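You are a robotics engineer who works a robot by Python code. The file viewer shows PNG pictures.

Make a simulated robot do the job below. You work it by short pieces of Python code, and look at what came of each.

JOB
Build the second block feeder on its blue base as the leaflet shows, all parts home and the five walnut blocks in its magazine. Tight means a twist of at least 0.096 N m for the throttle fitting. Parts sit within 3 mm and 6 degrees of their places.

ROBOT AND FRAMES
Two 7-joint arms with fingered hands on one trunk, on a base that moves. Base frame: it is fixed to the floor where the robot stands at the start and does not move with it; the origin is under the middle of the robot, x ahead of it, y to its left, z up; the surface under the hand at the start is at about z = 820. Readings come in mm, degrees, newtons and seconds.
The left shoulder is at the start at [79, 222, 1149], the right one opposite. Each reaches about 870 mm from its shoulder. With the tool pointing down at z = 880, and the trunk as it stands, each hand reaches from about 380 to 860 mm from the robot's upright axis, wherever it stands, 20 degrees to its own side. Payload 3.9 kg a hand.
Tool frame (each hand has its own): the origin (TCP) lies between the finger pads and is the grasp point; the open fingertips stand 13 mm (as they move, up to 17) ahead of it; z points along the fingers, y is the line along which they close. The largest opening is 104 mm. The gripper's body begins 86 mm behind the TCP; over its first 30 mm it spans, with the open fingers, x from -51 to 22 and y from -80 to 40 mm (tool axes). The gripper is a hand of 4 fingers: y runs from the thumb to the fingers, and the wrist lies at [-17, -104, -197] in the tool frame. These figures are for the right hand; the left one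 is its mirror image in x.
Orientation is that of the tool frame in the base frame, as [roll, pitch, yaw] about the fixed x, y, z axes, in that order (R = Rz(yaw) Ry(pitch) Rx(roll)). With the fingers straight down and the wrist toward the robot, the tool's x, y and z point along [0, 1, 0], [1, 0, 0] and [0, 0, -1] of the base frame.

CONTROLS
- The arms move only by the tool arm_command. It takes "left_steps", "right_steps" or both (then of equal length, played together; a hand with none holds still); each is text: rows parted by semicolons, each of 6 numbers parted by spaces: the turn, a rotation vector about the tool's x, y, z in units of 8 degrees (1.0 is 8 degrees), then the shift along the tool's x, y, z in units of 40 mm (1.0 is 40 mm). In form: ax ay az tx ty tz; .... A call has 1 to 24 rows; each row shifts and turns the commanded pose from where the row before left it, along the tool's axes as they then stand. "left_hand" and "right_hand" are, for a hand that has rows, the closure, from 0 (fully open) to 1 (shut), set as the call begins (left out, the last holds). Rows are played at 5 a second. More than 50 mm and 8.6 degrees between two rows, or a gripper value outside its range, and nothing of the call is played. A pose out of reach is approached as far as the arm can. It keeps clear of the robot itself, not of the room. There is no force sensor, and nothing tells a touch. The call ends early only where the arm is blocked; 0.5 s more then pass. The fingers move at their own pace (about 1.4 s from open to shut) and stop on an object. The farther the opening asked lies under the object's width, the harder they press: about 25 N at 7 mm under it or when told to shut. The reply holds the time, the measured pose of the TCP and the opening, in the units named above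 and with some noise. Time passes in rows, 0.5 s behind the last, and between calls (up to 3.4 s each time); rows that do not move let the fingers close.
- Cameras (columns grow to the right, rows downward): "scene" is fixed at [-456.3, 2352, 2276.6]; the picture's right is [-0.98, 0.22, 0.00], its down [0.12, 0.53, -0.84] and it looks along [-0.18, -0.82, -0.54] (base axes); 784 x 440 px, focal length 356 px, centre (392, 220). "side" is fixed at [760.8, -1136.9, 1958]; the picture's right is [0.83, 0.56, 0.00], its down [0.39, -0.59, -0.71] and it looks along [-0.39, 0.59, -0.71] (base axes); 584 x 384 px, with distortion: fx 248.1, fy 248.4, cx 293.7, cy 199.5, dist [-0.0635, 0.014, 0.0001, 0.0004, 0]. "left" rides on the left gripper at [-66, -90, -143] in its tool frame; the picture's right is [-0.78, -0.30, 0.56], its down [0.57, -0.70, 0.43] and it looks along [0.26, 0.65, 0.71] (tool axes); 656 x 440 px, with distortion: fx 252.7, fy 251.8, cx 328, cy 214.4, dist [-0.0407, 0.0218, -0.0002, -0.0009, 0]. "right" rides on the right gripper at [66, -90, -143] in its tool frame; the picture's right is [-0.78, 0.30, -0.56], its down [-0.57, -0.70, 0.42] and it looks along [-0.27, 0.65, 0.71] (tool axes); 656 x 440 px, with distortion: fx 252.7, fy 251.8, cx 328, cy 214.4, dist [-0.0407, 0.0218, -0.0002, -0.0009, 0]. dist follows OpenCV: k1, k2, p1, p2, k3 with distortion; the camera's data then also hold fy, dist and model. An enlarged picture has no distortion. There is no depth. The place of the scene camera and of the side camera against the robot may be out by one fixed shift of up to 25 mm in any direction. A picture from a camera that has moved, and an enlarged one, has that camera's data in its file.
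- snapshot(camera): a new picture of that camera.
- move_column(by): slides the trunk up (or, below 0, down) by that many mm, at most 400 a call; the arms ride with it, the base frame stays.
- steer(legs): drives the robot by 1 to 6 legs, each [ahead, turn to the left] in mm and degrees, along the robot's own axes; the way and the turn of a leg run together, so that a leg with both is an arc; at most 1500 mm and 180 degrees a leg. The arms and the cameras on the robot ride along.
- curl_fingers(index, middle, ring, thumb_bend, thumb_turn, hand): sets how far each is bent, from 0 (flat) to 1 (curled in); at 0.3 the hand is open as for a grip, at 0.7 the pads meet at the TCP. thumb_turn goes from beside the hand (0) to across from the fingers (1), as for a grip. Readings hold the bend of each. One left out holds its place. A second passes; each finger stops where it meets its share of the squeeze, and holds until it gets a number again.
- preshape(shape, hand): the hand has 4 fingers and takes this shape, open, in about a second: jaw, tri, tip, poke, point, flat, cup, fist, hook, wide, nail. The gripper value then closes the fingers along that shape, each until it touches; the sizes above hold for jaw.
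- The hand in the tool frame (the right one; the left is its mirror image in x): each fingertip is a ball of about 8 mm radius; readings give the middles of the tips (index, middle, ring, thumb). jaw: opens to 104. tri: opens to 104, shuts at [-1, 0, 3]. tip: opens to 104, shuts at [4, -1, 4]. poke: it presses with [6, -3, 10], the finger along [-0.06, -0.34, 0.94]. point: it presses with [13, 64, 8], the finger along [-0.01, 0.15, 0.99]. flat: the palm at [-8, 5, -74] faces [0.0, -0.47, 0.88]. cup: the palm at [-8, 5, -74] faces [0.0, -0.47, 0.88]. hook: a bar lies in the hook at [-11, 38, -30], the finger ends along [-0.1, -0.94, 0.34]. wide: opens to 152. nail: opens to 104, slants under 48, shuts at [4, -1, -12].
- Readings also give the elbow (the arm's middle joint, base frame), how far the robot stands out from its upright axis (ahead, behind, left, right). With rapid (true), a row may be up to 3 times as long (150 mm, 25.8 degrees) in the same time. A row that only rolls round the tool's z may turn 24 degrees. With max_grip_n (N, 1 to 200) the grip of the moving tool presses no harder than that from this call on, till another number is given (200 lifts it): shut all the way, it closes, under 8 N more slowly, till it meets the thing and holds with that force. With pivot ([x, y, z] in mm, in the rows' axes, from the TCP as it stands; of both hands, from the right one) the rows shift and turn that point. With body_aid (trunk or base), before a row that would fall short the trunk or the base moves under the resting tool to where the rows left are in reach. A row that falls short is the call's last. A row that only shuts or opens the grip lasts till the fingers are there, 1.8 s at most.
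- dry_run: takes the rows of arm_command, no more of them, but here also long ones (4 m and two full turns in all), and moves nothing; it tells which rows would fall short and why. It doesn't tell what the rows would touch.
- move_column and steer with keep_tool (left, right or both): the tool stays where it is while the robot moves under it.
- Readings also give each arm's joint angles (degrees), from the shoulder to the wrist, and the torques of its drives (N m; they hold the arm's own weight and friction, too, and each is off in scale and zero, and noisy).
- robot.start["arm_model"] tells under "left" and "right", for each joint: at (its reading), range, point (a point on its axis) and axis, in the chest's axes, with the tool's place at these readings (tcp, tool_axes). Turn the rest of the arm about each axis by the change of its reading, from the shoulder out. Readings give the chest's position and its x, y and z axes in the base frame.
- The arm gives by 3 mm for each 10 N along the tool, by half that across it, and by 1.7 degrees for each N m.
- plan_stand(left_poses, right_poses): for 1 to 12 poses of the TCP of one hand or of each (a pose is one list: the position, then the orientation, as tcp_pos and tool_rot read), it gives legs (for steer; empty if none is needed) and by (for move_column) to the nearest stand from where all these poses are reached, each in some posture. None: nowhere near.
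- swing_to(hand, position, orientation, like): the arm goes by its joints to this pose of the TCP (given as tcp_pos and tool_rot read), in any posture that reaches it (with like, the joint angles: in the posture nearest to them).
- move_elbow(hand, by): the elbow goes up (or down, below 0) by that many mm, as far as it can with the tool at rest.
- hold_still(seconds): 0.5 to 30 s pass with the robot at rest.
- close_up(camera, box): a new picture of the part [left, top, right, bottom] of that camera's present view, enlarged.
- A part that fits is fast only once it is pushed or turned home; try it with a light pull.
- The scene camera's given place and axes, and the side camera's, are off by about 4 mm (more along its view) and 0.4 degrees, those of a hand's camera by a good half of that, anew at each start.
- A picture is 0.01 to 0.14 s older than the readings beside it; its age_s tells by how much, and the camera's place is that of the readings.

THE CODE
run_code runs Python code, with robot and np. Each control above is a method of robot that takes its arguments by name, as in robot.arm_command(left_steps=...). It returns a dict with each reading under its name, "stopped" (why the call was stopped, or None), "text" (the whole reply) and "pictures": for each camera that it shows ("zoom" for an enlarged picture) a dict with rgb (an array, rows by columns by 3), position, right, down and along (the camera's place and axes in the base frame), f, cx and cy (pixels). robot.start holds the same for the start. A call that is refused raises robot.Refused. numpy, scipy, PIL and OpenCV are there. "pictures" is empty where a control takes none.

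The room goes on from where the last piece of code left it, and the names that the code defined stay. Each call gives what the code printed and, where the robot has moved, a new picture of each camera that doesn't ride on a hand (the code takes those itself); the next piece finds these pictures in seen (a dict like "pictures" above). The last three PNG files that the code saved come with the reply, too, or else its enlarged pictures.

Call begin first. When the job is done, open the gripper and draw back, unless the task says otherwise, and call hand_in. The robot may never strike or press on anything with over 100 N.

Request:
begin()

```text
The code runs in /workdir/runs/start0.
time_s: 0.0
left_tcp_pos: [487.8, 361.2, 1146.5]
left_tool_rot: [-179.8, 0.1, 90.1]
left_grip_width: 103.8
left_shape: jaw
left_bend: [0.3, 0.3, 0.3, 0.3, 0.98]
left_fingertips: [[-11.4, 58.9, 3.6], [11.7, 59.9, 4.3], [35.4, 59.3, -0.5], [0.5, -59.2, 1.4]]
left_joint angles: [26.1, 66.2, 17.7, 125.9, 70.4, -108.5, 33.3]
left_joint torques: [10.57, 8.53, 5.7, 0.49, -1.02, 0.68, 0.19]
left_elbow: [186.1, 484.4, 1074.7]
right_tcp_pos: [504.9, 7.8, 1107.8]
right_tool_rot: [-180.0, 0.0, 90.0]
right_grip_width: 103.6
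right_shape: jaw
right_bend: [0.3, 0.3, 0.3, 0.3, 0.98]
right_fingertips: [[11.8, 59.6, 3.0], [-11.9, 60.0, 4.3], [-35.6, 58.7, -0.5], [-0.3, -59.8, 1.3]]
right_joint angles: [92.5, 50.2, -56.3, 103.8, -109.7, 95.6, -110.3]
right_joint torques: [16.28, 2.41, 9.82, -1.06, -0.06, -0.38, -0.02]
right_elbow: [346.7, -342.6, 1234.6]
trunk travel left (down, up): [-600.0, 340.0]
robot x, y, heading: [-2.1, -0.1, 0.1]
stands out: [583.0, 235.0, 561.0, 407.0]
chest position: [-0.0, 0.2, 1146.9]
chest axes: [[1.0, 0.0, -0.0002], [0.0, 1.0, -0.0001], [0.0002, 0.0001, 1.0]]
at 0 s; pictures: scene, side
```

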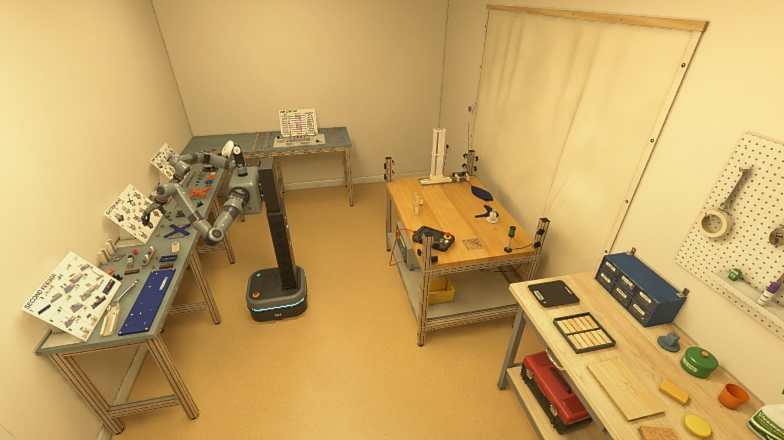

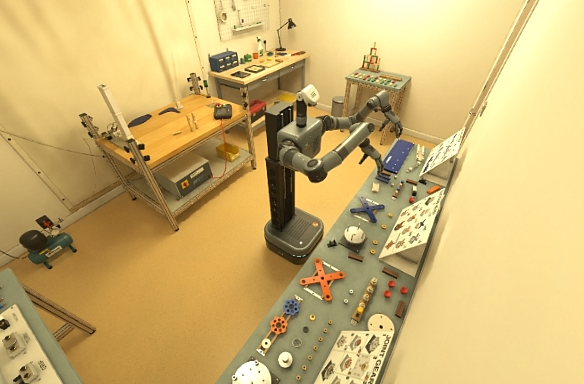

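```python
print(robot.start.keys())
print(robot.start['arm_model'])
r=robot.close_up(camera='scene',box=[10,240,140,350])
r=robot.close_up(camera='scene',box=[80,225,200,345])
r=robot.close_up(camera='side',box=[360,120,470,210])
```

```text
dict_keys(['stopped', 'text', 'time_s', 'left_tcp_pos', 'left_tool_rot', 'left_grip_width', 'left_shape', 'left_bend', 'left_fingertips', 'left_joint angles', 'left_joint torques', 'left_elbow', 'right_tcp_pos', 'right_tool_rot', 'right_grip_width', 'right_shape', 'right_bend', 'right_fingertips', 'right_joint angles', 'right_joint torques', 'right_elbow', 'trunk travel left (down, up)', 'robot x, y, heading', 'stands out', 'chest position', 'chest axes', 'pictures', 'arm_model'])
{'left': {'at': [26.09, 66.24, 17.7, 125.88, 70.41, -108.51, 33.31], 'range': [[-66.0, 170.0], [-23.0, 147.0], [-147.0, 147.0], [2.0, 144.0], [-164.0, 164.0], [-115.0, 115.0], [-172.0, 172.0]], 'point': [[69.8, 153.4, 0.1], [78.8, 222.3, 2.1], [103.8, 300.0, -27.3], [184.7, 481.4, -76.4], [253.1, 446.4, 6.6], [382.6, 377.2, 196.1], [415.7, 377.2, 152.2]], 'axis': [[0.0001, -0.9553, -0.2956], [0.898, -0.13, 0.4203], [-0.2883, -0.8955, 0.339], [0.5896, -0.445, -0.6741], [-0.4423, 0.5204, -0.7304], [-0.439, -0.8358, -0.3296], [-0.6012, 0.0007, 0.7991]], 'slides': [False, False, False, False, False, False, False], 'tcp': [486.9, 360.3, -0.5], 'tool_axes': [[0.0003, 1.0, -0.0006], [1.0, -0.0003, -0.0008], [-0.0008, -0.0006, -1.0]]}, 'right': {'at': [92.47, 50.17, -56.34, 103.8, -109.67, 95.57, -110.26], 'range': [[-66.0, 170.0], [-23.0, 147.0], [-147.0, 147.0], [2.0, 144.0], [-164.0, 164.0], [-115.0, 115.0], [-172.0, 172.0]], 'point': [[69.8, -153.7, 0.1], [90.3, -216.8, 20.5], [163.0, -261.0, 37.5], [345.4, -339.3, 87.2], [396.3, -246.2, 126.4], [400.4, -8.5,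 157.7], [433.5, -8.5, 113.7]], 'axis': [[-0.0001, -0.9554, 0.2954], [0.0432, -0.2951, -0.9545], [0.838, -0.5095, 0.1955], [-0.3374, -0.2023, 0.9194], [0.2165, 0.9338, 0.285], [-0.7491, 0.3461, -0.5649], [0.6021, 0.0001, -0.7984]], 'slides': [False, False, False, False, False, False, False], 'tcp': [504.9, 8.3, -38.9], 'tool_axes': [[-0.0002, 1.0, 0.0], [1.0, 0.0002, 0.0003], [0.0003, 0.0, -1.0]]}}
at 0 s; pictures: 002_zoom.png, 003_zoom.png, 004_zoom.png
```

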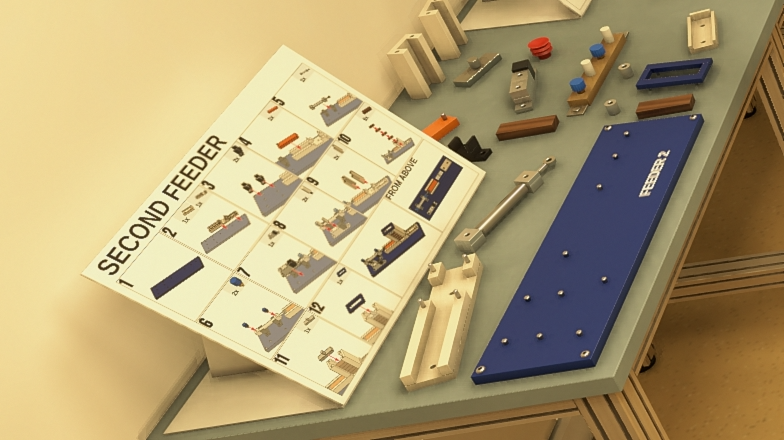

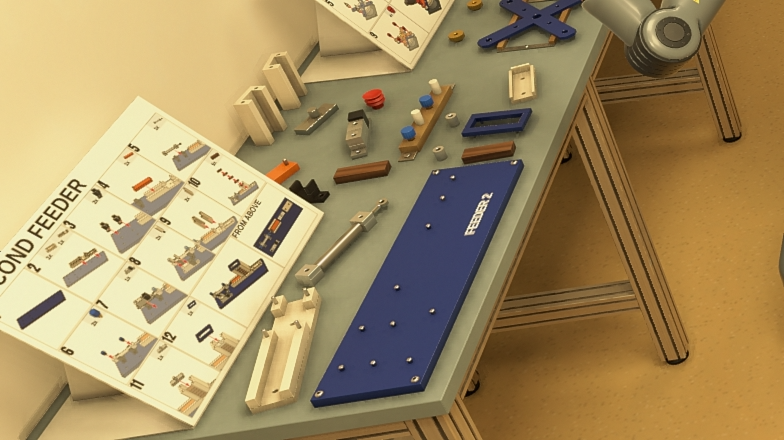

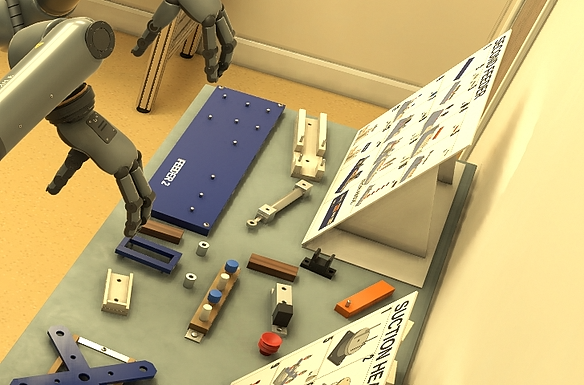

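```python
import cv2, json
from scipy.spatial.transform import Rotation as Rot
from PIL import Image
np.set_printoptions(precision=2,suppress=True,linewidth=160)
def save(p,name,scale=1):
    im=p['rgb'] if isinstance(p,dict) else p
    if scale!=1: im=cv2.resize(im,None,fx=scale,fy=scale,interpolation=cv2.INTER_CUBIC)
    Image.fromarray(im).save(name)
a=robot.snapshot(camera='left'); b=robot.snapshot(camera='right')
print(a['text'])
print({k:v for k,v in a['pictures']['left'].items() if k!='rgb'})
save(a['pictures']['left'],'l.png',1.5); save(b['pictures']['right'],'r.png',1.5)
for c in ['scene','side']:
    print({k:v for k,v in robot.start['pictures'][c].items() if k!='rgb'})
```

```text
taken
{'position': array([ 397.1,  294.1, 1289.9]), 'right': array([-0.3 , -0.78, -0.56]), 'down': array([-0.7 ,  0.57, -0.42]), 'along': array([ 0.65,  0.26, -0.72]), 'f': 252.7, 'cx': 328.0, 'cy': 214.4, 'fy': 251.8, 'dist': array([-0.04,  0.02, -0.  , -0.  ,  0.  ]), 'model': 'radial', 'age_s': 0.096}
{'position': array([-456.3, 2352. , 2276.6]), 'right': array([-0.98,  0.22,  0.  ]), 'down': array([ 0.12,  0.53, -0.84]), 'along': array([-0.18, -0.82, -0.54]), 'f': 356.5, 'cx': 392.0, 'cy': 220.0, 'age_s': 0.094}
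{'position': array([  760.8, -1136.9,  1958. ]), 'right': array([0.83, 0.56, 0.  ]), 'down': array([ 0.39, -0.59, -0.71]), 'along': array([-0.39,  0.59, -0.71]), 'f': 248.1, 'cx': 293.7, 'cy': 199.5, 'fy': 248.4, 'dist': array([-0.06,  0.01,  0.  ,  0.  ,  0.  ]), 'model': 'radial', 'age_s': 0.095}
at 0 s; pictures: l.png, r.png
```

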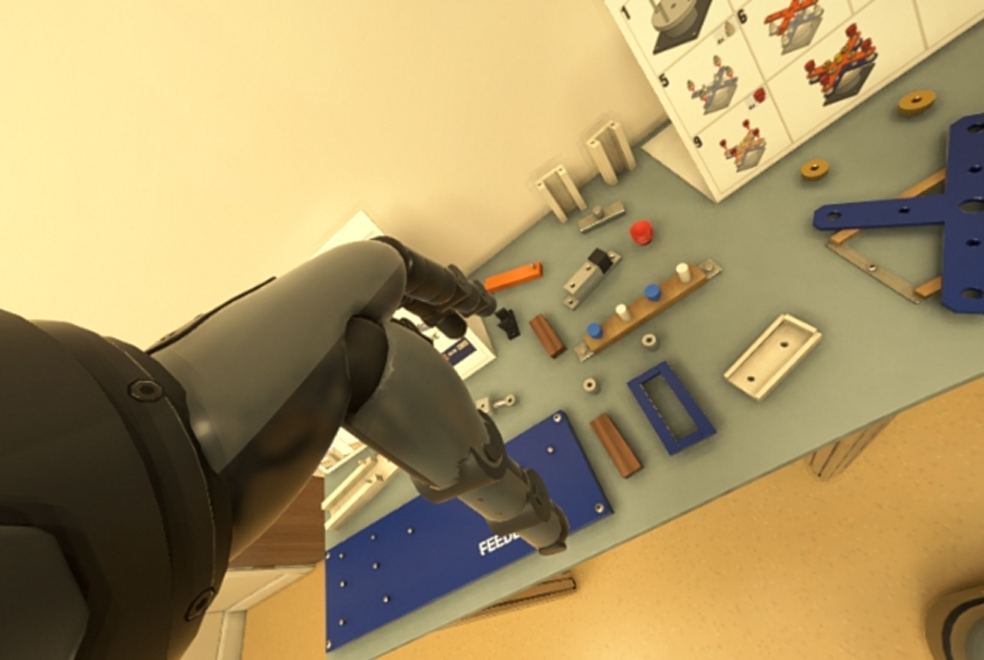

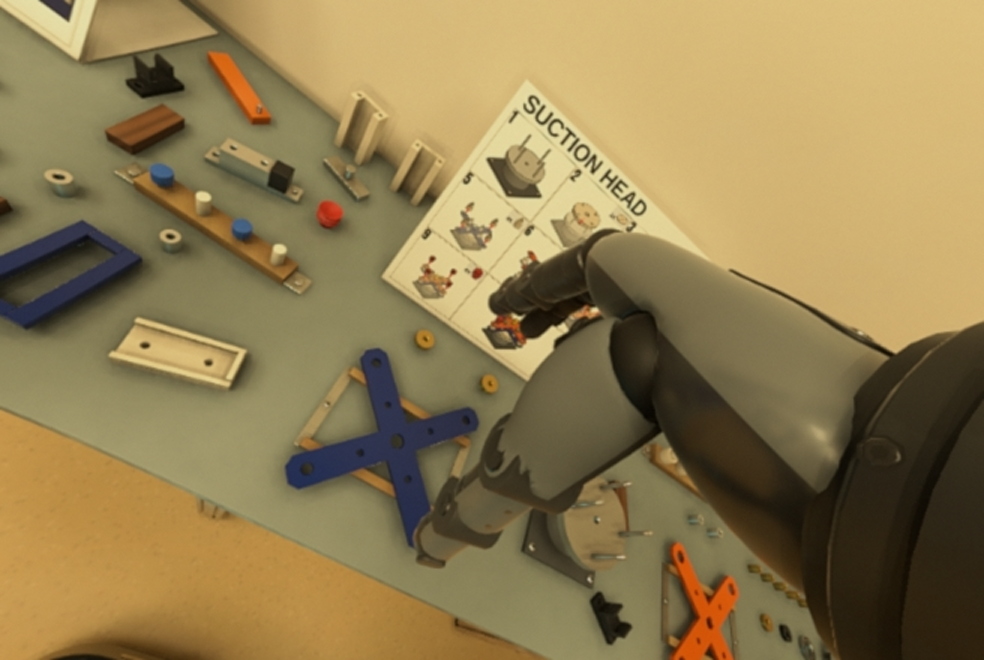

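```python
def Rm(rpy): return Rot.from_euler('xyz',rpy,degrees=True).as_matrix()
def rpy(R): return Rot.from_matrix(R).as_euler('xyz',degrees=True)
def camR(p): return np.array([p['right'],p['down'],p['along']],float).T
def Kd(p):
    K=np.array([[p['f'],0,p['cx']],[0,p.get('fy',p['f']),p['cy']],[0,0,1.]])
    d=np.array(p['dist'],float) if p.get('dist') is not None else np.zeros(5)
    return K,d
def ray(p,u,v):
    K,d=Kd(p)
    x=cv2.undistortPoints(np.array([[[u,v]]],float),K,d)[0,0]
    r=camR(p)@np.array([x[0],x[1],1.]); return np.array(p['position'],float), r/np.linalg.norm(r)
def onz(p,u,v,z=820):
    o,r=ray(p,u,v); return o+r*(z-o[2])/r[2]
def proj(p,P):
    P=np.atleast_2d(np.array(P,float)); K,d=Kd(p)
    Q=(P-np.array(p['position']))@camR(p)
    uv=cv2.projectPoints(Q,np.zeros(3),np.zeros(3),K,d)[0][:,0]
    return uv if len(uv)>1 else uv[0]
def tri(obs):
    A=np.zeros((3,3));B=np.zeros(3);rs=[]
    for p,u,v in obs:
        o,r=ray(p,u,v);M=np.eye(3)-np.outer(r,r);A+=M;B+=M@o;rs.append((o,M))
    X=np.linalg.solve(A,B)
    return X,np.array([np.linalg.norm(M@(X-o)) for o,M in rs])
L0=a['pictures']['left'];R0=b['pictures']['right']
print(repr(L0['right']),[float(x) for x in L0['right']])
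for n,u,v in [('base c1',562,410),('base c2',612,513),('base c3',330,655),('walnut',615,445),('frame',672,406),('tray',772,356),('orange',512,277),('red',641,234),('leaf corner',495,357),('mag',612,175),('edge',900,410)]:
    print(n,onz(L0,u/1.5,v/1.5))
S=robot.start['pictures']['scene']
for n,u,v in [('base',118,334),('base',148,331),('base',176,269),('base',152,269),('leaf',82,343),('table',163,336),('table',36,350)]:
    print(n,onz(S,u,v))
```

```text
array([-0.3 , -0.78, -0.56]) [-0.2974, -0.7766, -0.5554]
base c1 [615.93 424.1  820.  ]
base c2 [478.19 424.34 820.  ]
base c3 [477.02 906.86 820.  ]
walnut [541.6  383.74 820.  ]
frame [548.02 302.75 820.  ]
tray [540.82 186.8  820.  ]
orange [880.83 398.91 820.  ]
red [786.94 193.9  820.  ]
leaf corner [755.63 486.57 820.  ]
mag [932.25 158.85 820.  ]
edge [447.64 144.99 820.  ]
base [631.95 879.4  820.  ]
base [490.74 891.51 820.  ]
base [486.3  400.31 820.  ]
base [632.05 367.88 820.  ]
leaf [782.07 901.94 820.  ]
table [406.55 942.24 820.  ]
table [978.31 899.85 820.  ]
at 0 s; pictures: none, as the robot has not moved
```

```python
for n,u,v,z in [('wood tbl leg foot',420,346,0),('leg foot2',388,252,0),('tbl leg foot',195,418,0),('leg foot',218,323,0),('leg foot',233,263,0),('robot fl',250,320,30),('robot rl',307,313,30),('robot fl top',246,305,170),('bench2',500,388,0)]:
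    print(n,onz(S,u,v,z))
r=robot.close_up(camera='scene',box=[130,200,330,430])
r=robot.close_up(camera='right',box=[40,10,260,170])
r=robot.close_up(camera='left',box=[300,60,560,330])
```

```text
wood tbl leg foot [-1047.58   676.05     0.  ]
leg foot2 [-1051.12  -512.91     0.  ]
tbl leg foot [496.73 889.74   0.  ]
leg foot [495.36 103.79   0.  ]
leg foot [ 489.42 -674.05    0.  ]
robot fl [235.19 156.73  30.  ]
robot rl [-217.66  181.01   30.  ]
robot fl top [240.1  125.26 170.  ]
bench2 [-1483.43  1122.68     0.  ]
at 0 s; pictures: 007_zoom.png, 008_zoom.png, 009_zoom.png
```

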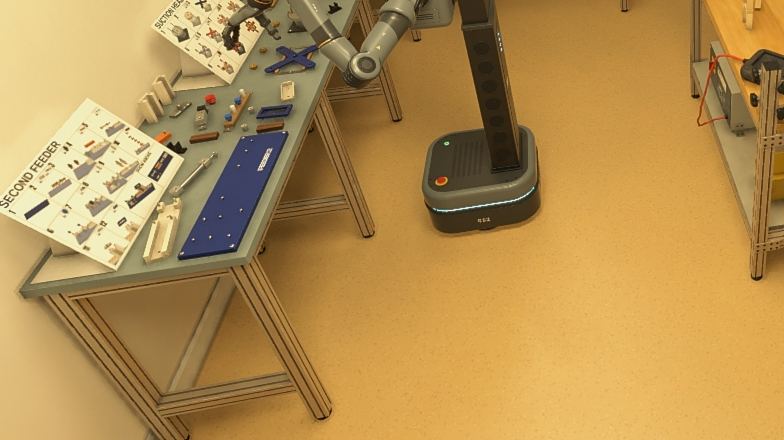

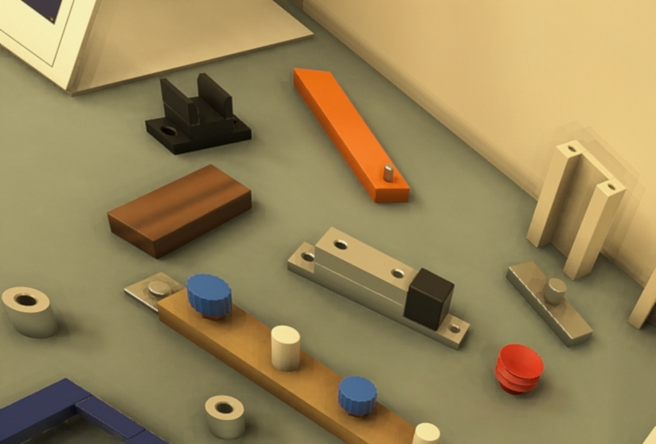

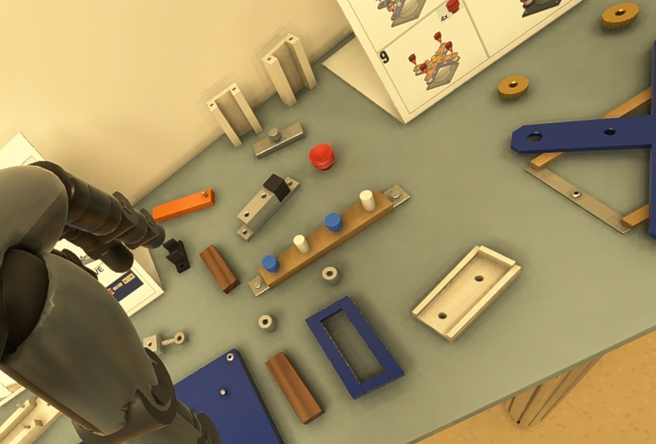

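```python
r=robot.close_up(camera='side',box=[320,200,440,290])
r=robot.close_up(camera='side',box=[300,260,430,350])
r=robot.close_up(camera='side',box=[220,290,380,384])
```

```text
at 0 s; pictures: 010_zoom.png, 011_zoom.png, 012_zoom.png
```

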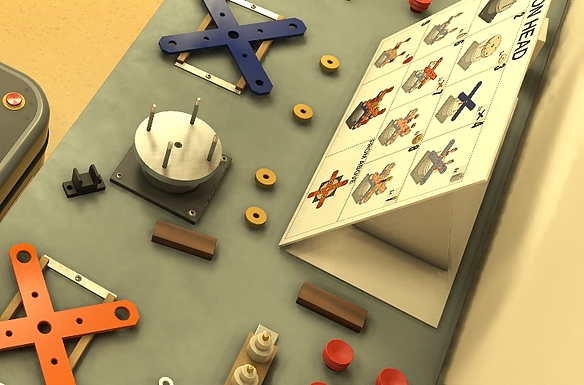

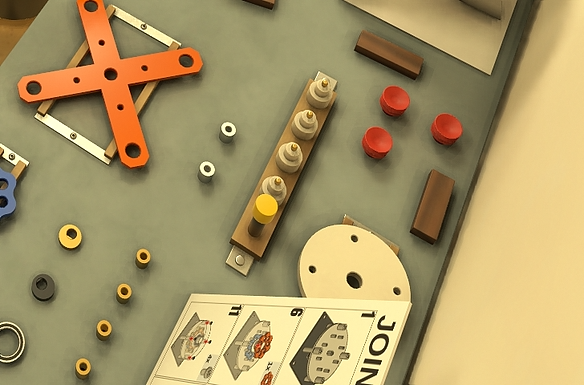

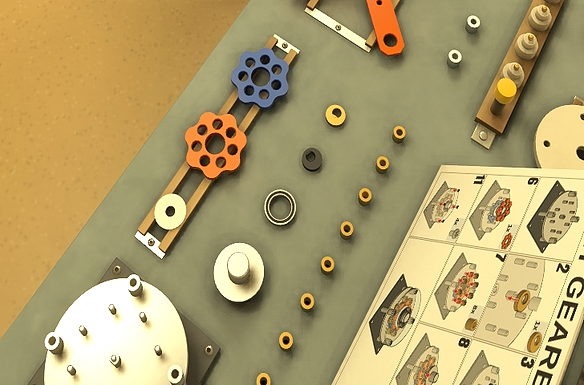

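```python
ST={}
def upd(r):
    ST.update({k:v for k,v in r.items() if k not in('pictures','text')}); return r
def pose(h): return np.array(ST[h+'_tcp_pos'],float),Rm(ST[h+'_tool_rot'])
upd(robot.start)
r=upd(robot.steer(legs=[[0,90],[520,0],[0,-90]]))
print(r['text'])
```

```text
time_s: 10.7
left_tcp_pos: [512.2, 869.4, 1145.2]
left_tool_rot: [-180.0, 0.1, 88.6]
left_grip_width: 103.8
left_shape: jaw
left_bend: [0.3, 0.3, 0.3, 0.3, 0.98]
left_fingertips: [[-11.4, 58.9, 3.6], [11.7, 59.9, 4.3], [35.4, 59.3, -0.5], [0.5, -59.2, 1.4]]
left_joint angles: [26.1, 66.3, 17.6, 125.8, 70.4, -108.5, 33.3]
left_joint torques: [10.29, 7.86, 5.82, 0.65, -0.97, 0.7, 0.21]
left_elbow: [209.2, 994.2, 1071.2]
right_tcp_pos: [519.6, 514.6, 1107.6]
right_tool_rot: [-179.9, 0.0, 88.6]
right_grip_width: 103.6
right_shape: jaw
right_bend: [0.3, 0.3, 0.3, 0.3, 0.98]
right_fingertips: [[11.8, 59.6, 3.0], [-11.9, 60.0, 4.3], [-35.4, 58.9, -0.1], [-0.3, -59.8, 1.3]]
right_joint angles: [92.5, 50.2, -56.4, 103.8, -109.6, 95.6, -110.2]
right_joint torques: [16.81, 2.14, 9.5, -1.07, -0.11, -0.28, 0.08]
right_elbow: [353.8, 169.5, 1236.5]
trunk travel left (down, up): [-600.0, 340.0]
robot x, y, heading: [14.5, 521.7, -1.6]
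stands out: [582.0, 235.0, 561.0, 406.0]
chest position: [16.0, 517.7, 1147.2]
chest axes: [[0.9997, -0.0244, -0.0001], [0.0244, 0.9997, -0.0004], [0.0001, 0.0004, 1.0]]
at 11 s; pictures: scene, side
```

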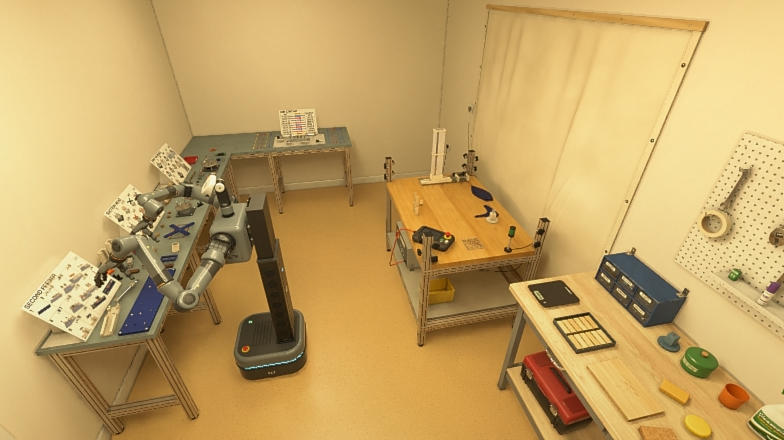

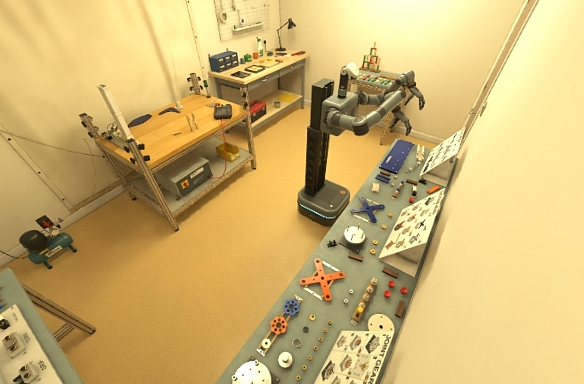

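```python
def snap(c,name=None,scale=1.5):
    p=robot.snapshot(camera=c)['pictures'][c]
    if name: save(p,name,scale)
    return p
L1=snap('left','l.png');R1=snap('right','r.png')
```

```text
at 11 s; pictures: l.png, r.png
```

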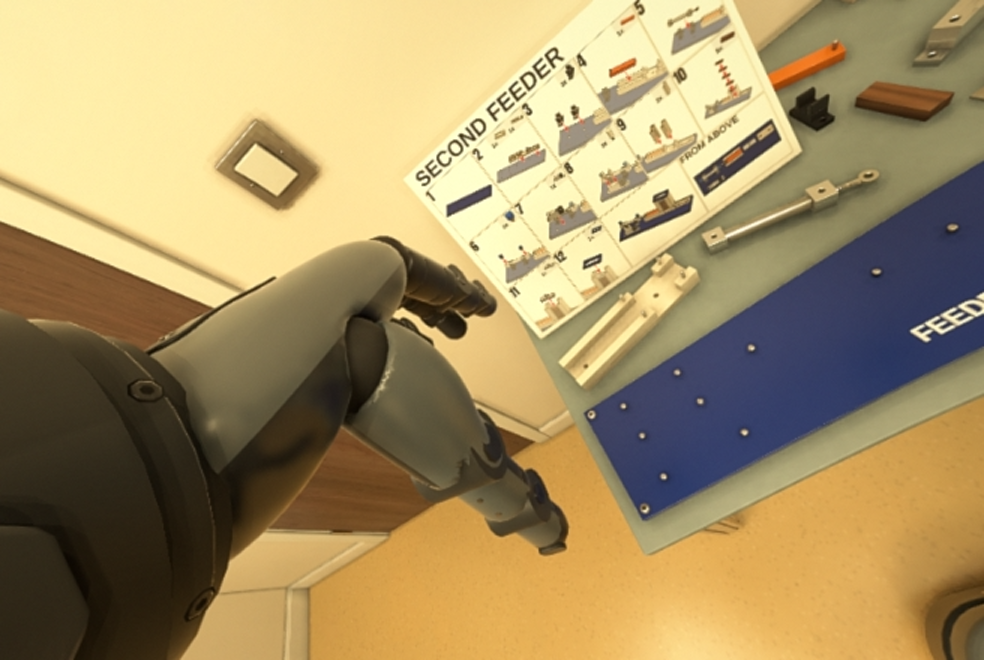

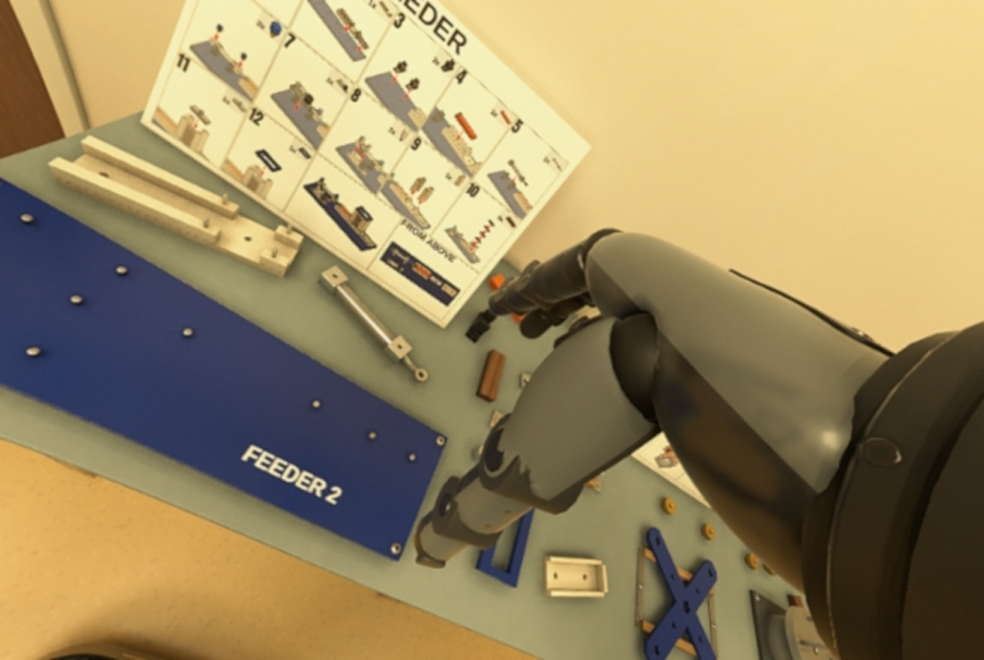

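```python
BL,e=tri([(L1,541/1.5,338/1.5),(R1,141/1.5,123/1.5)]);print(BL,e)
BR,e=tri([(L1,803/1.5,152/1.5),(R1,444/1.5,326/1.5)]);print(BR,e)
# label 5 and 11 for plane
P5,e=tri([(L1,640/1.5,8/1.5),(R1,517/1.5,126/1.5)]);print(P5,e)
P3,e=tri([(L1,528/1.5,110/1.5),(R1,399/1.5,22/1.5)]);print(P3,e)
n=np.cross(BR-BL,P3-BL);n/=np.linalg.norm(n);print(n)
def onplane(p,u,v,P0,n):
    o,r=ray(p,u,v);return o+r*((P0-o)@n)/(r@n)
print(onplane(L1,405/1.5,180/1.5,BL,n),onplane(R1,591/1.5,147/1.5,BL,n))
def zoom(c,box):
    return robot.close_up(camera=c,box=[int(x) for x in box])['pictures']['zoom']
z=zoom('left',[260,0,545,230]);print({k:v for k,v in z.items() if k!='rgb'},z['rgb'].shape)
```

```text
[760.8  906.37 818.67] [0.68 0.68]
[767.36 477.53 807.18] [2.04 2.04]
[ 898.36  564.57 1044.54] [3.2 3.2]
[ 893.95  729.62 1045.47] [2.37 2.37]
[-0.87 -0.03  0.49]
[ 907.58  904.85 1079.1 ] [ 921.69  476.83 1081.07]
{'position': array([ 420.6,  804.4, 1289.6]), 'right': array([-0.32, -0.77, -0.56]), 'down': array([-0.69,  0.59, -0.42]), 'along': array([ 0.65,  0.25, -0.71]), 'f': 476.7, 'cx': 183.9, 'cy': 413.5, 'age_s': 0.073} (444, 656, 3)
at 11 s; pictures: 017_zoom.png
```

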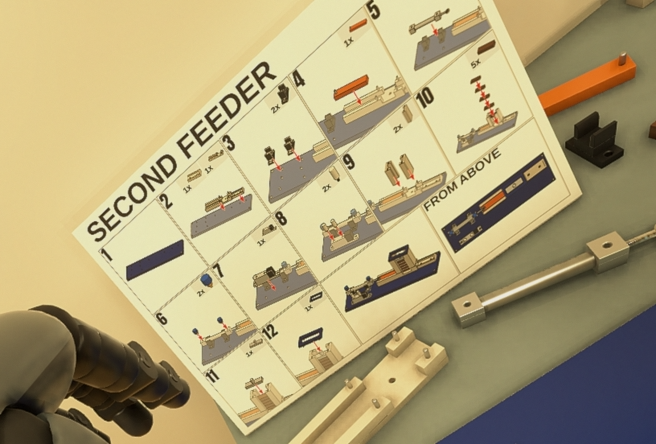

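```python
LO=np.array([764.,906,815]); Lu=np.array([0.015,-1,0]);Lu/=np.linalg.norm(Lu); Lv=np.array([0.49,0.007,0.87]);Lv/=np.linalg.norm(Lv)
def rect(p,O,U,V,w,h,ppm):
    # O top-left, U right, V down
    gx,gy=np.meshgrid(np.arange(int(w*ppm))/ppm,np.arange(int(h*ppm))/ppm)
    P=O+gx[...,None]*U+gy[...,None]*V
    Q=(P-np.array(p['position']))@camR(p)
    K,d=Kd(p)
    x=Q[...,0]/Q[...,2];y=Q[...,1]/Q[...,2];r2=x*x+y*y
    k=1+d[0]*r2+d[1]*r2*r2+d[4]*r2**3
    xd=x*k+2*d[2]*x*y+d[3]*(r2+2*x*x);yd=y*k+d[2]*(r2+2*y*y)+2*d[3]*x*y
    mx=(K[0,0]*xd+K[0,2]).astype(np.float32);my=(K[1,1]*yd+K[1,2]).astype(np.float32)
    mx[Q[...,2]<=0]=-10
    return cv2.remap(p['rgb'],mx,my,cv2.INTER_CUBIC)
def boxfor(p,pts,m=3,minw=40):
    uv=np.atleast_2d(proj(p,pts));l,t=uv.min(0)-m;r_,b_=uv.max(0)+m
    if r_-l<minw: c=(l+r_)/2;l,r_=c-minw/2,c+minw/2
    if b_-t<minw*.67: c=(t+b_)/2;t,b_=c-minw*.335,c+minw*.335
    H,W=p['rgb'].shape[:2]
    return [max(0,l),max(0,t),min(W,r_),min(H,b_)]
def leaf(c,p,u0,u1,v0,v1,ppm=6):
    O=LO+u0*Lu+v1*Lv
    pts=[LO+u*Lu+v*Lv for u in(u0,u1) for v in(v0,v1)]
    z=zoom(c,boxfor(p,pts))
    return rect(z,O,Lu,-Lv,u1-u0,v1-v0,ppm)
save(leaf('left',L1,-10,440,-10,320,2.4),'leaf.png')
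```

```text
at 11 s; pictures: leaf.png
```

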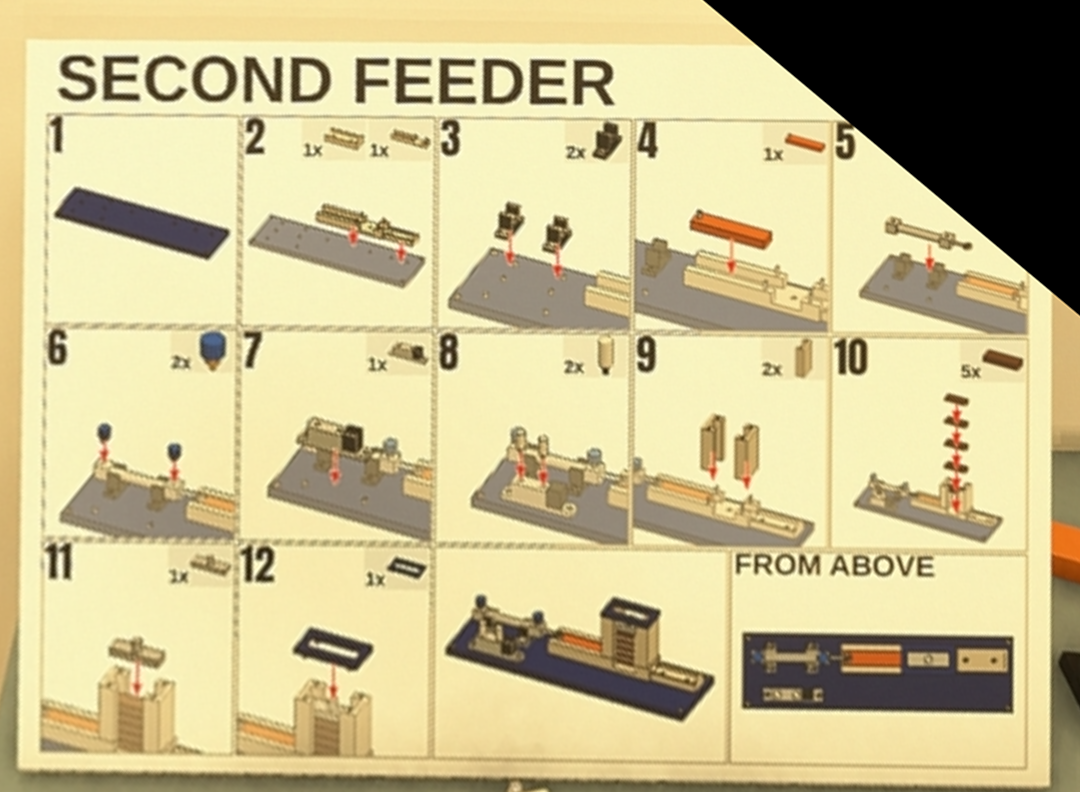

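```python
def rows_between(p0,R0_,p1,R1_,step=35,ang=7,nmin=1):
    rv=Rot.from_matrix(R0_.T@R1_).as_rotvec()
    n=max(nmin,int(np.ceil(np.linalg.norm(p1-p0)/step)),int(np.ceil(np.degrees(np.linalg.norm(rv))/ang)))
    out=[];Rc=R0_.copy();dR=Rot.from_rotvec(rv/n).as_matrix()
    for i in range(n):
        t=Rc.T@((p1-p0)/n)
        out.append(np.r_[np.degrees(rv/n)/8,t/40]);Rc=Rc@dR
    return out
def fmt(rows): return '; '.join(' '.join('%.5f'%x for x in r) for r in rows)
def cmd(h,rows,grip=None,**kw):
    r=None
    for i in range(0,len(rows),24):
        a={h+'_steps':fmt(rows[i:i+24])}
        if grip is not None: a[h+'_hand']=float(grip)
        r=upd(robot.arm_command(**a,**kw))
        if r['stopped']: print('STOPPED',r['stopped']);break
    return r
def show(h):
    print(h,ST[h+'_tcp_pos'],ST[h+'_tool_rot'],'w',ST[h+'_grip_width'],'q',ST[h+'_joint angles'],'t',ST['time_s'])
def move(h,p=None,R=None,step=35,ang=7,grip=None,nmin=1,quiet=False,**kw):
    p0,R0_=pose(h)
    p=p0 if p is None else np.array(p,float); R=R0_ if R is None else R
    r=cmd(h,rows_between(p0,R0_,p,R,step,ang,nmin),grip,**kw)
    p2,R2=pose(h)
    if not quiet: print(h,'at',p2,np.array(ST[h+'_tool_rot']),'err',p2-p,'%.1f'%np.degrees(Rot.from_matrix(R2@R.T).magnitude()),'w',ST[h+'_grip_width'])
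    return r
def dry(h,p,R):
    p0,R0_=pose(h)
    rows=rows_between(p0,R0_,np.array(p,float),R,step=35,ang=7)
    if len(rows)>24: rows=rows_between(p0,R0_,np.array(p,float),R,step=1e4,ang=1e4,nmin=24)
    return robot.dry_run(**{h+'_steps':fmt(rows)})['text']
def Rdown(yaw): return Rm([180,0,yaw])
print(dry('left',[640,860,1090],Rdown(90)))
r=move('left',[640,860,1090],Rdown(90));print(r['text']);print(r['pictures'].keys())
L2=snap('left','l.png')
```

```text
every row is in reach
left fingertips at the last pose, as now bent (base frame): [[698.0, 846.0, 1088.0], [699.0, 869.0, 1087.0], [699.0, 893.0, 1091.0], [579.0, 858.0, 1090.0]]
left at [ 640.4  858.8 1090. ] [-179.7   -0.2   90.2] err [ 0.4 -1.2  0. ] 0.4 w 103.8
time_s: 12.8
left_tcp_pos: [640.4, 858.8, 1090.0]
left_tool_rot: [-179.7, -0.2, 90.2]
left_grip_width: 103.8
left_shape: jaw
left_bend: [0.3, 0.3, 0.3, 0.3, 0.98]
left_fingertips: [[-11.4, 58.9, 3.6], [11.7, 59.9, 4.3], [35.4, 59.3, -0.5], [0.5, -59.2, 1.4]]
left_joint angles: [41.1, 67.4, -12.6, 105.9, 61.5, -89.4, 32.1]
left_joint torques: [15.01, 7.6, 7.69, 1.53, -1.17, 0.75, 0.19]
left_elbow: [255.0, 980.2, 1099.1]
right_tcp_pos: [519.7, 514.7, 1107.6]
right_tool_rot: [-179.9, 0.0, 88.7]
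right_grip_width: 103.6
right_shape: jaw
right_bend: [0.3, 0.3, 0.3, 0.3, 0.98]
right_fingertips: [[11.8, 59.6, 3.0], [-11.9, 60.0, 4.3], [-35.4, 58.9, -0.1], [-0.3, -59.8, 1.3]]
right_joint angles: [92.2, 50.2, -56.5, 104.1, -109.9, 95.4, -110.0]
right_joint torques: [15.89, 2.86, 9.71, -0.79, -0.06, -0.37, -0.05]
right_elbow: [349.8, 170.0, 1234.2]
left joints allow a turn about the tool's z of: [100.0, -150.0]
trunk travel left (down, up): [-600.0, 340.0]
robot x, y, heading: [14.5, 521.7, -1.5]
stands out: [694.0, 235.0, 545.0, 407.0]
chest position: [15.0, 517.7, 1150.3]
chest axes: [[0.9997, -0.0234, -0.0002], [0.0234, 0.9997, -0.0001], [0.0002, 0.0001, 1.0]]
dict_keys([])
at 13 s; pictures: scene, side, l.png
```

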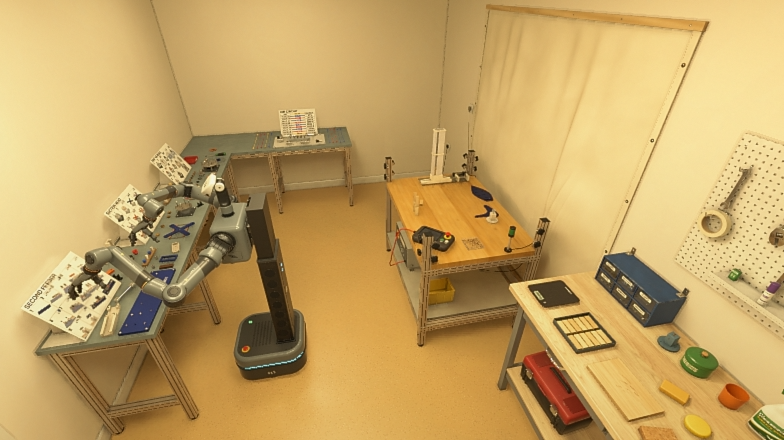

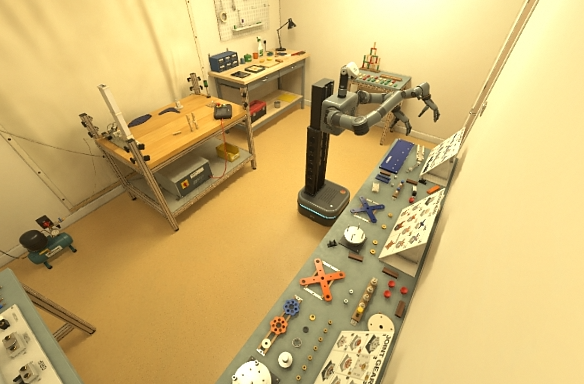

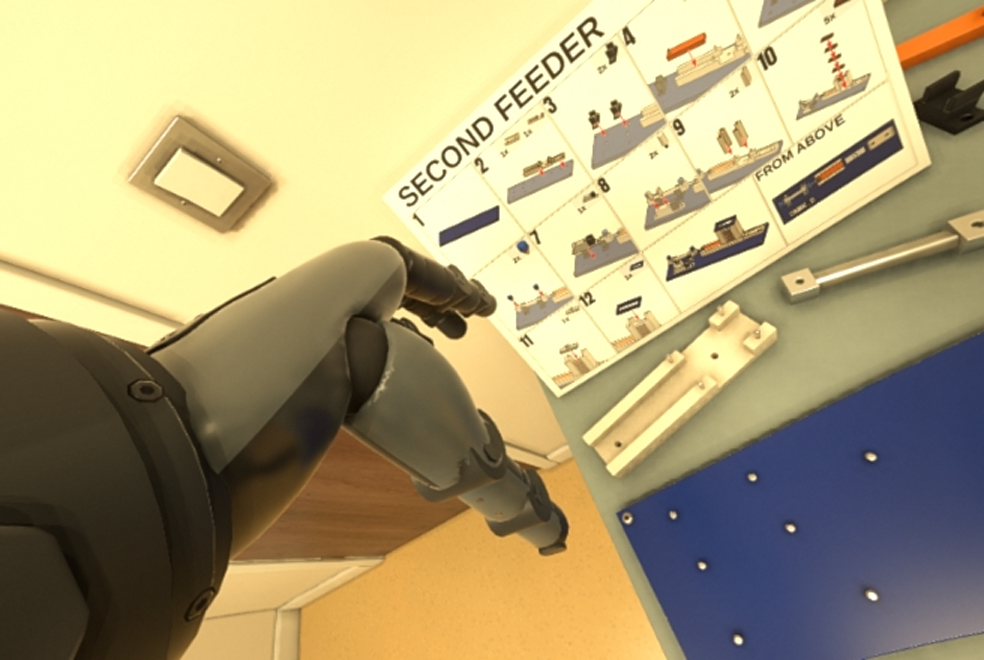

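```python
def panel(c,p,row,col,w=1,ppm=7):
    u0=7+82*col; v1=272-88.5*row
    return leaf(c,p,u0-2,u0+82*w+4,v1-94,v1+2,ppm)
ims=[panel('left',L2,0,1),panel('left',L2,0,2)]
save(np.hstack(ims),'p1.png')
ims=[panel('left',L2,1,0),panel('left',L2,1,1)]
save(np.hstack(ims),'p2.png')
ims=[panel('left',L2,1,2),panel('left',L2,1,3)]
save(np.hstack(ims),'p3.png')
```

```text
at 13 s; pictures: p1.png, p2.png, p3.png
```

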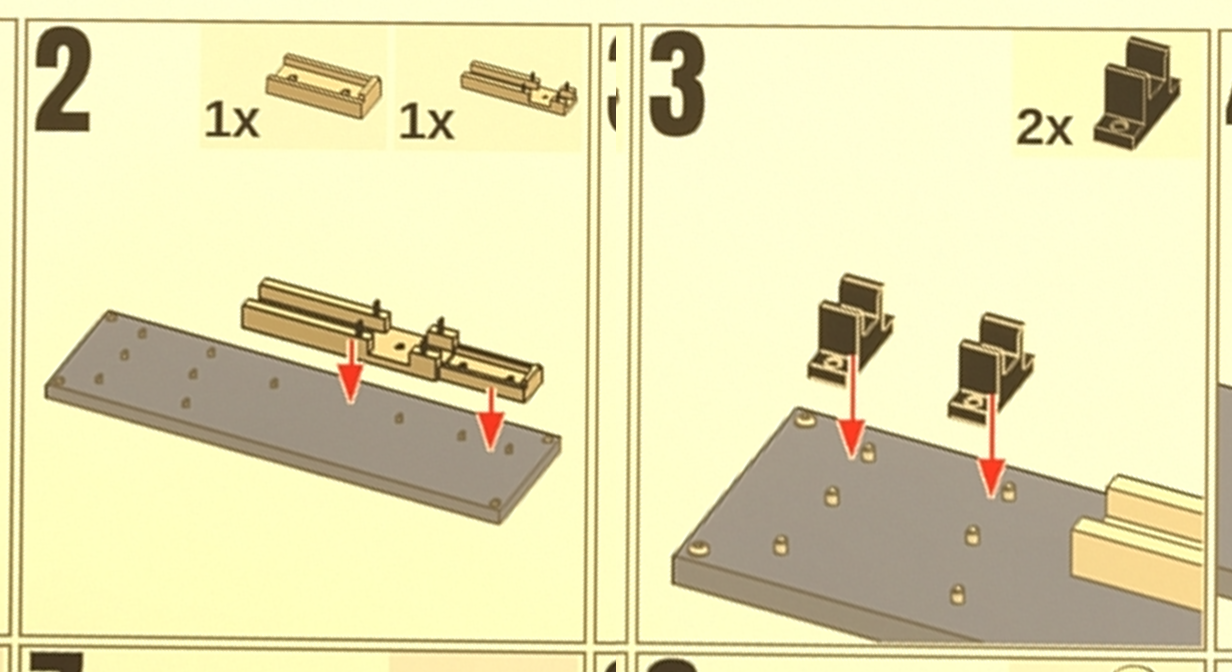

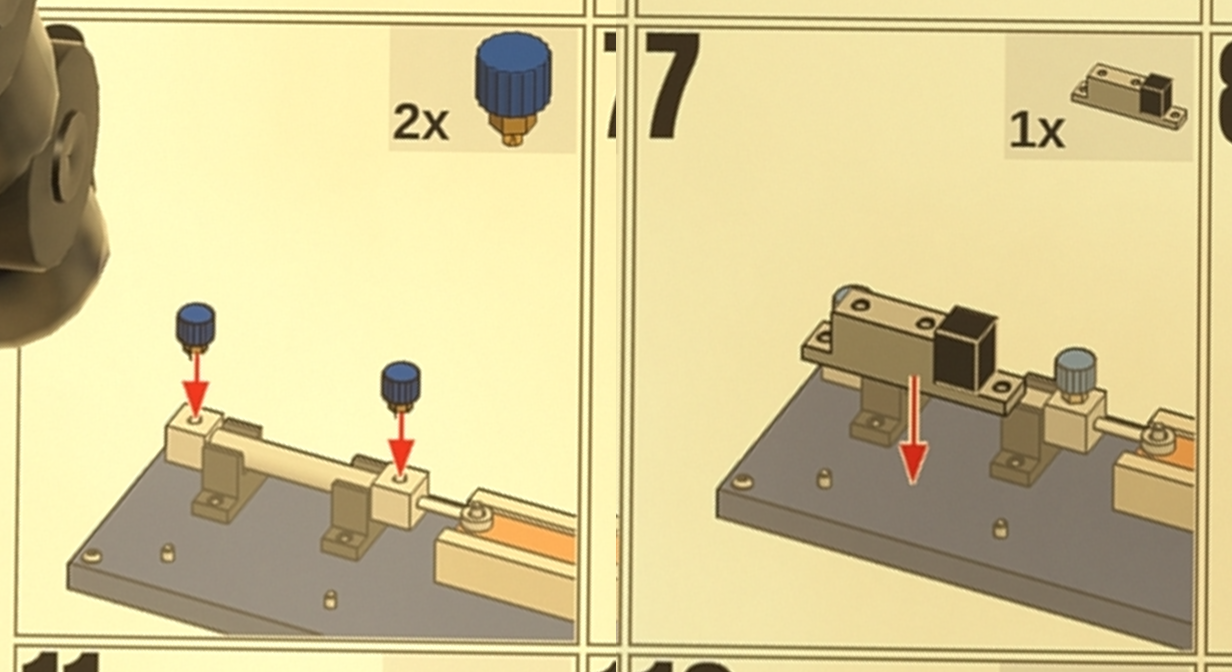

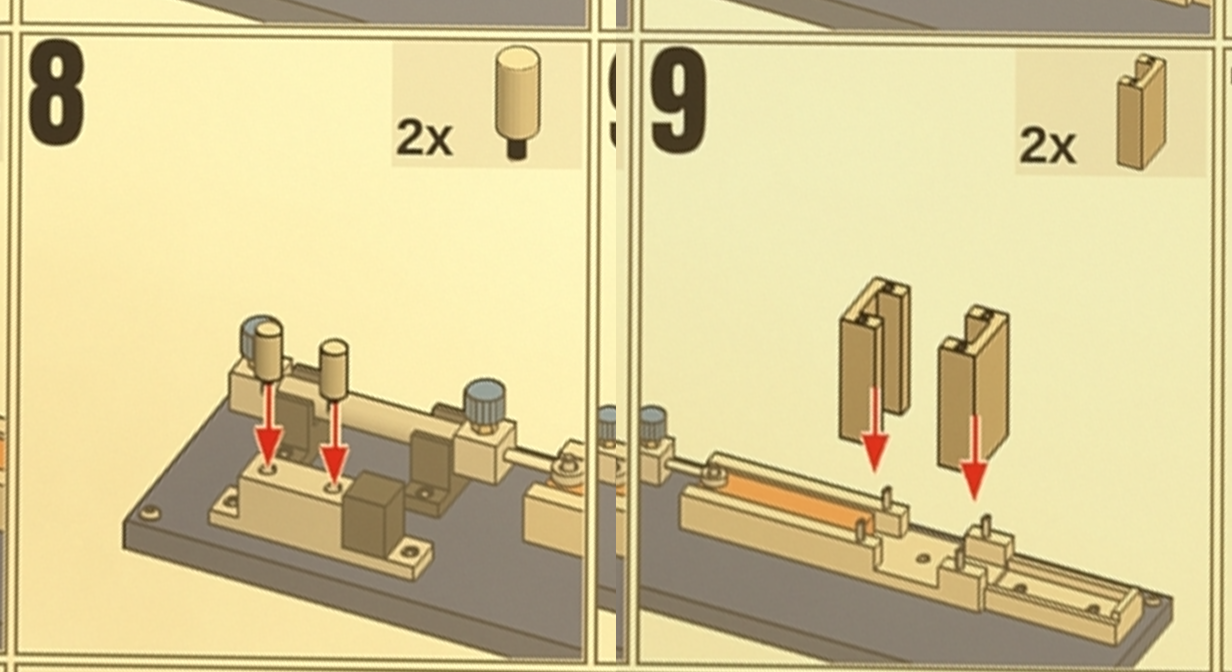

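```python
ims=[panel('left',L2,2,0),panel('left',L2,2,1)]
save(np.hstack(ims),'p1.png')
save(leaf('left',L2,168,295,0,95,9),'p2.png')
save(leaf('left',L2,290,420,10,80,10),'p3.png')
```

```text
at 13 s; pictures: p1.png, p2.png, p3.png
```

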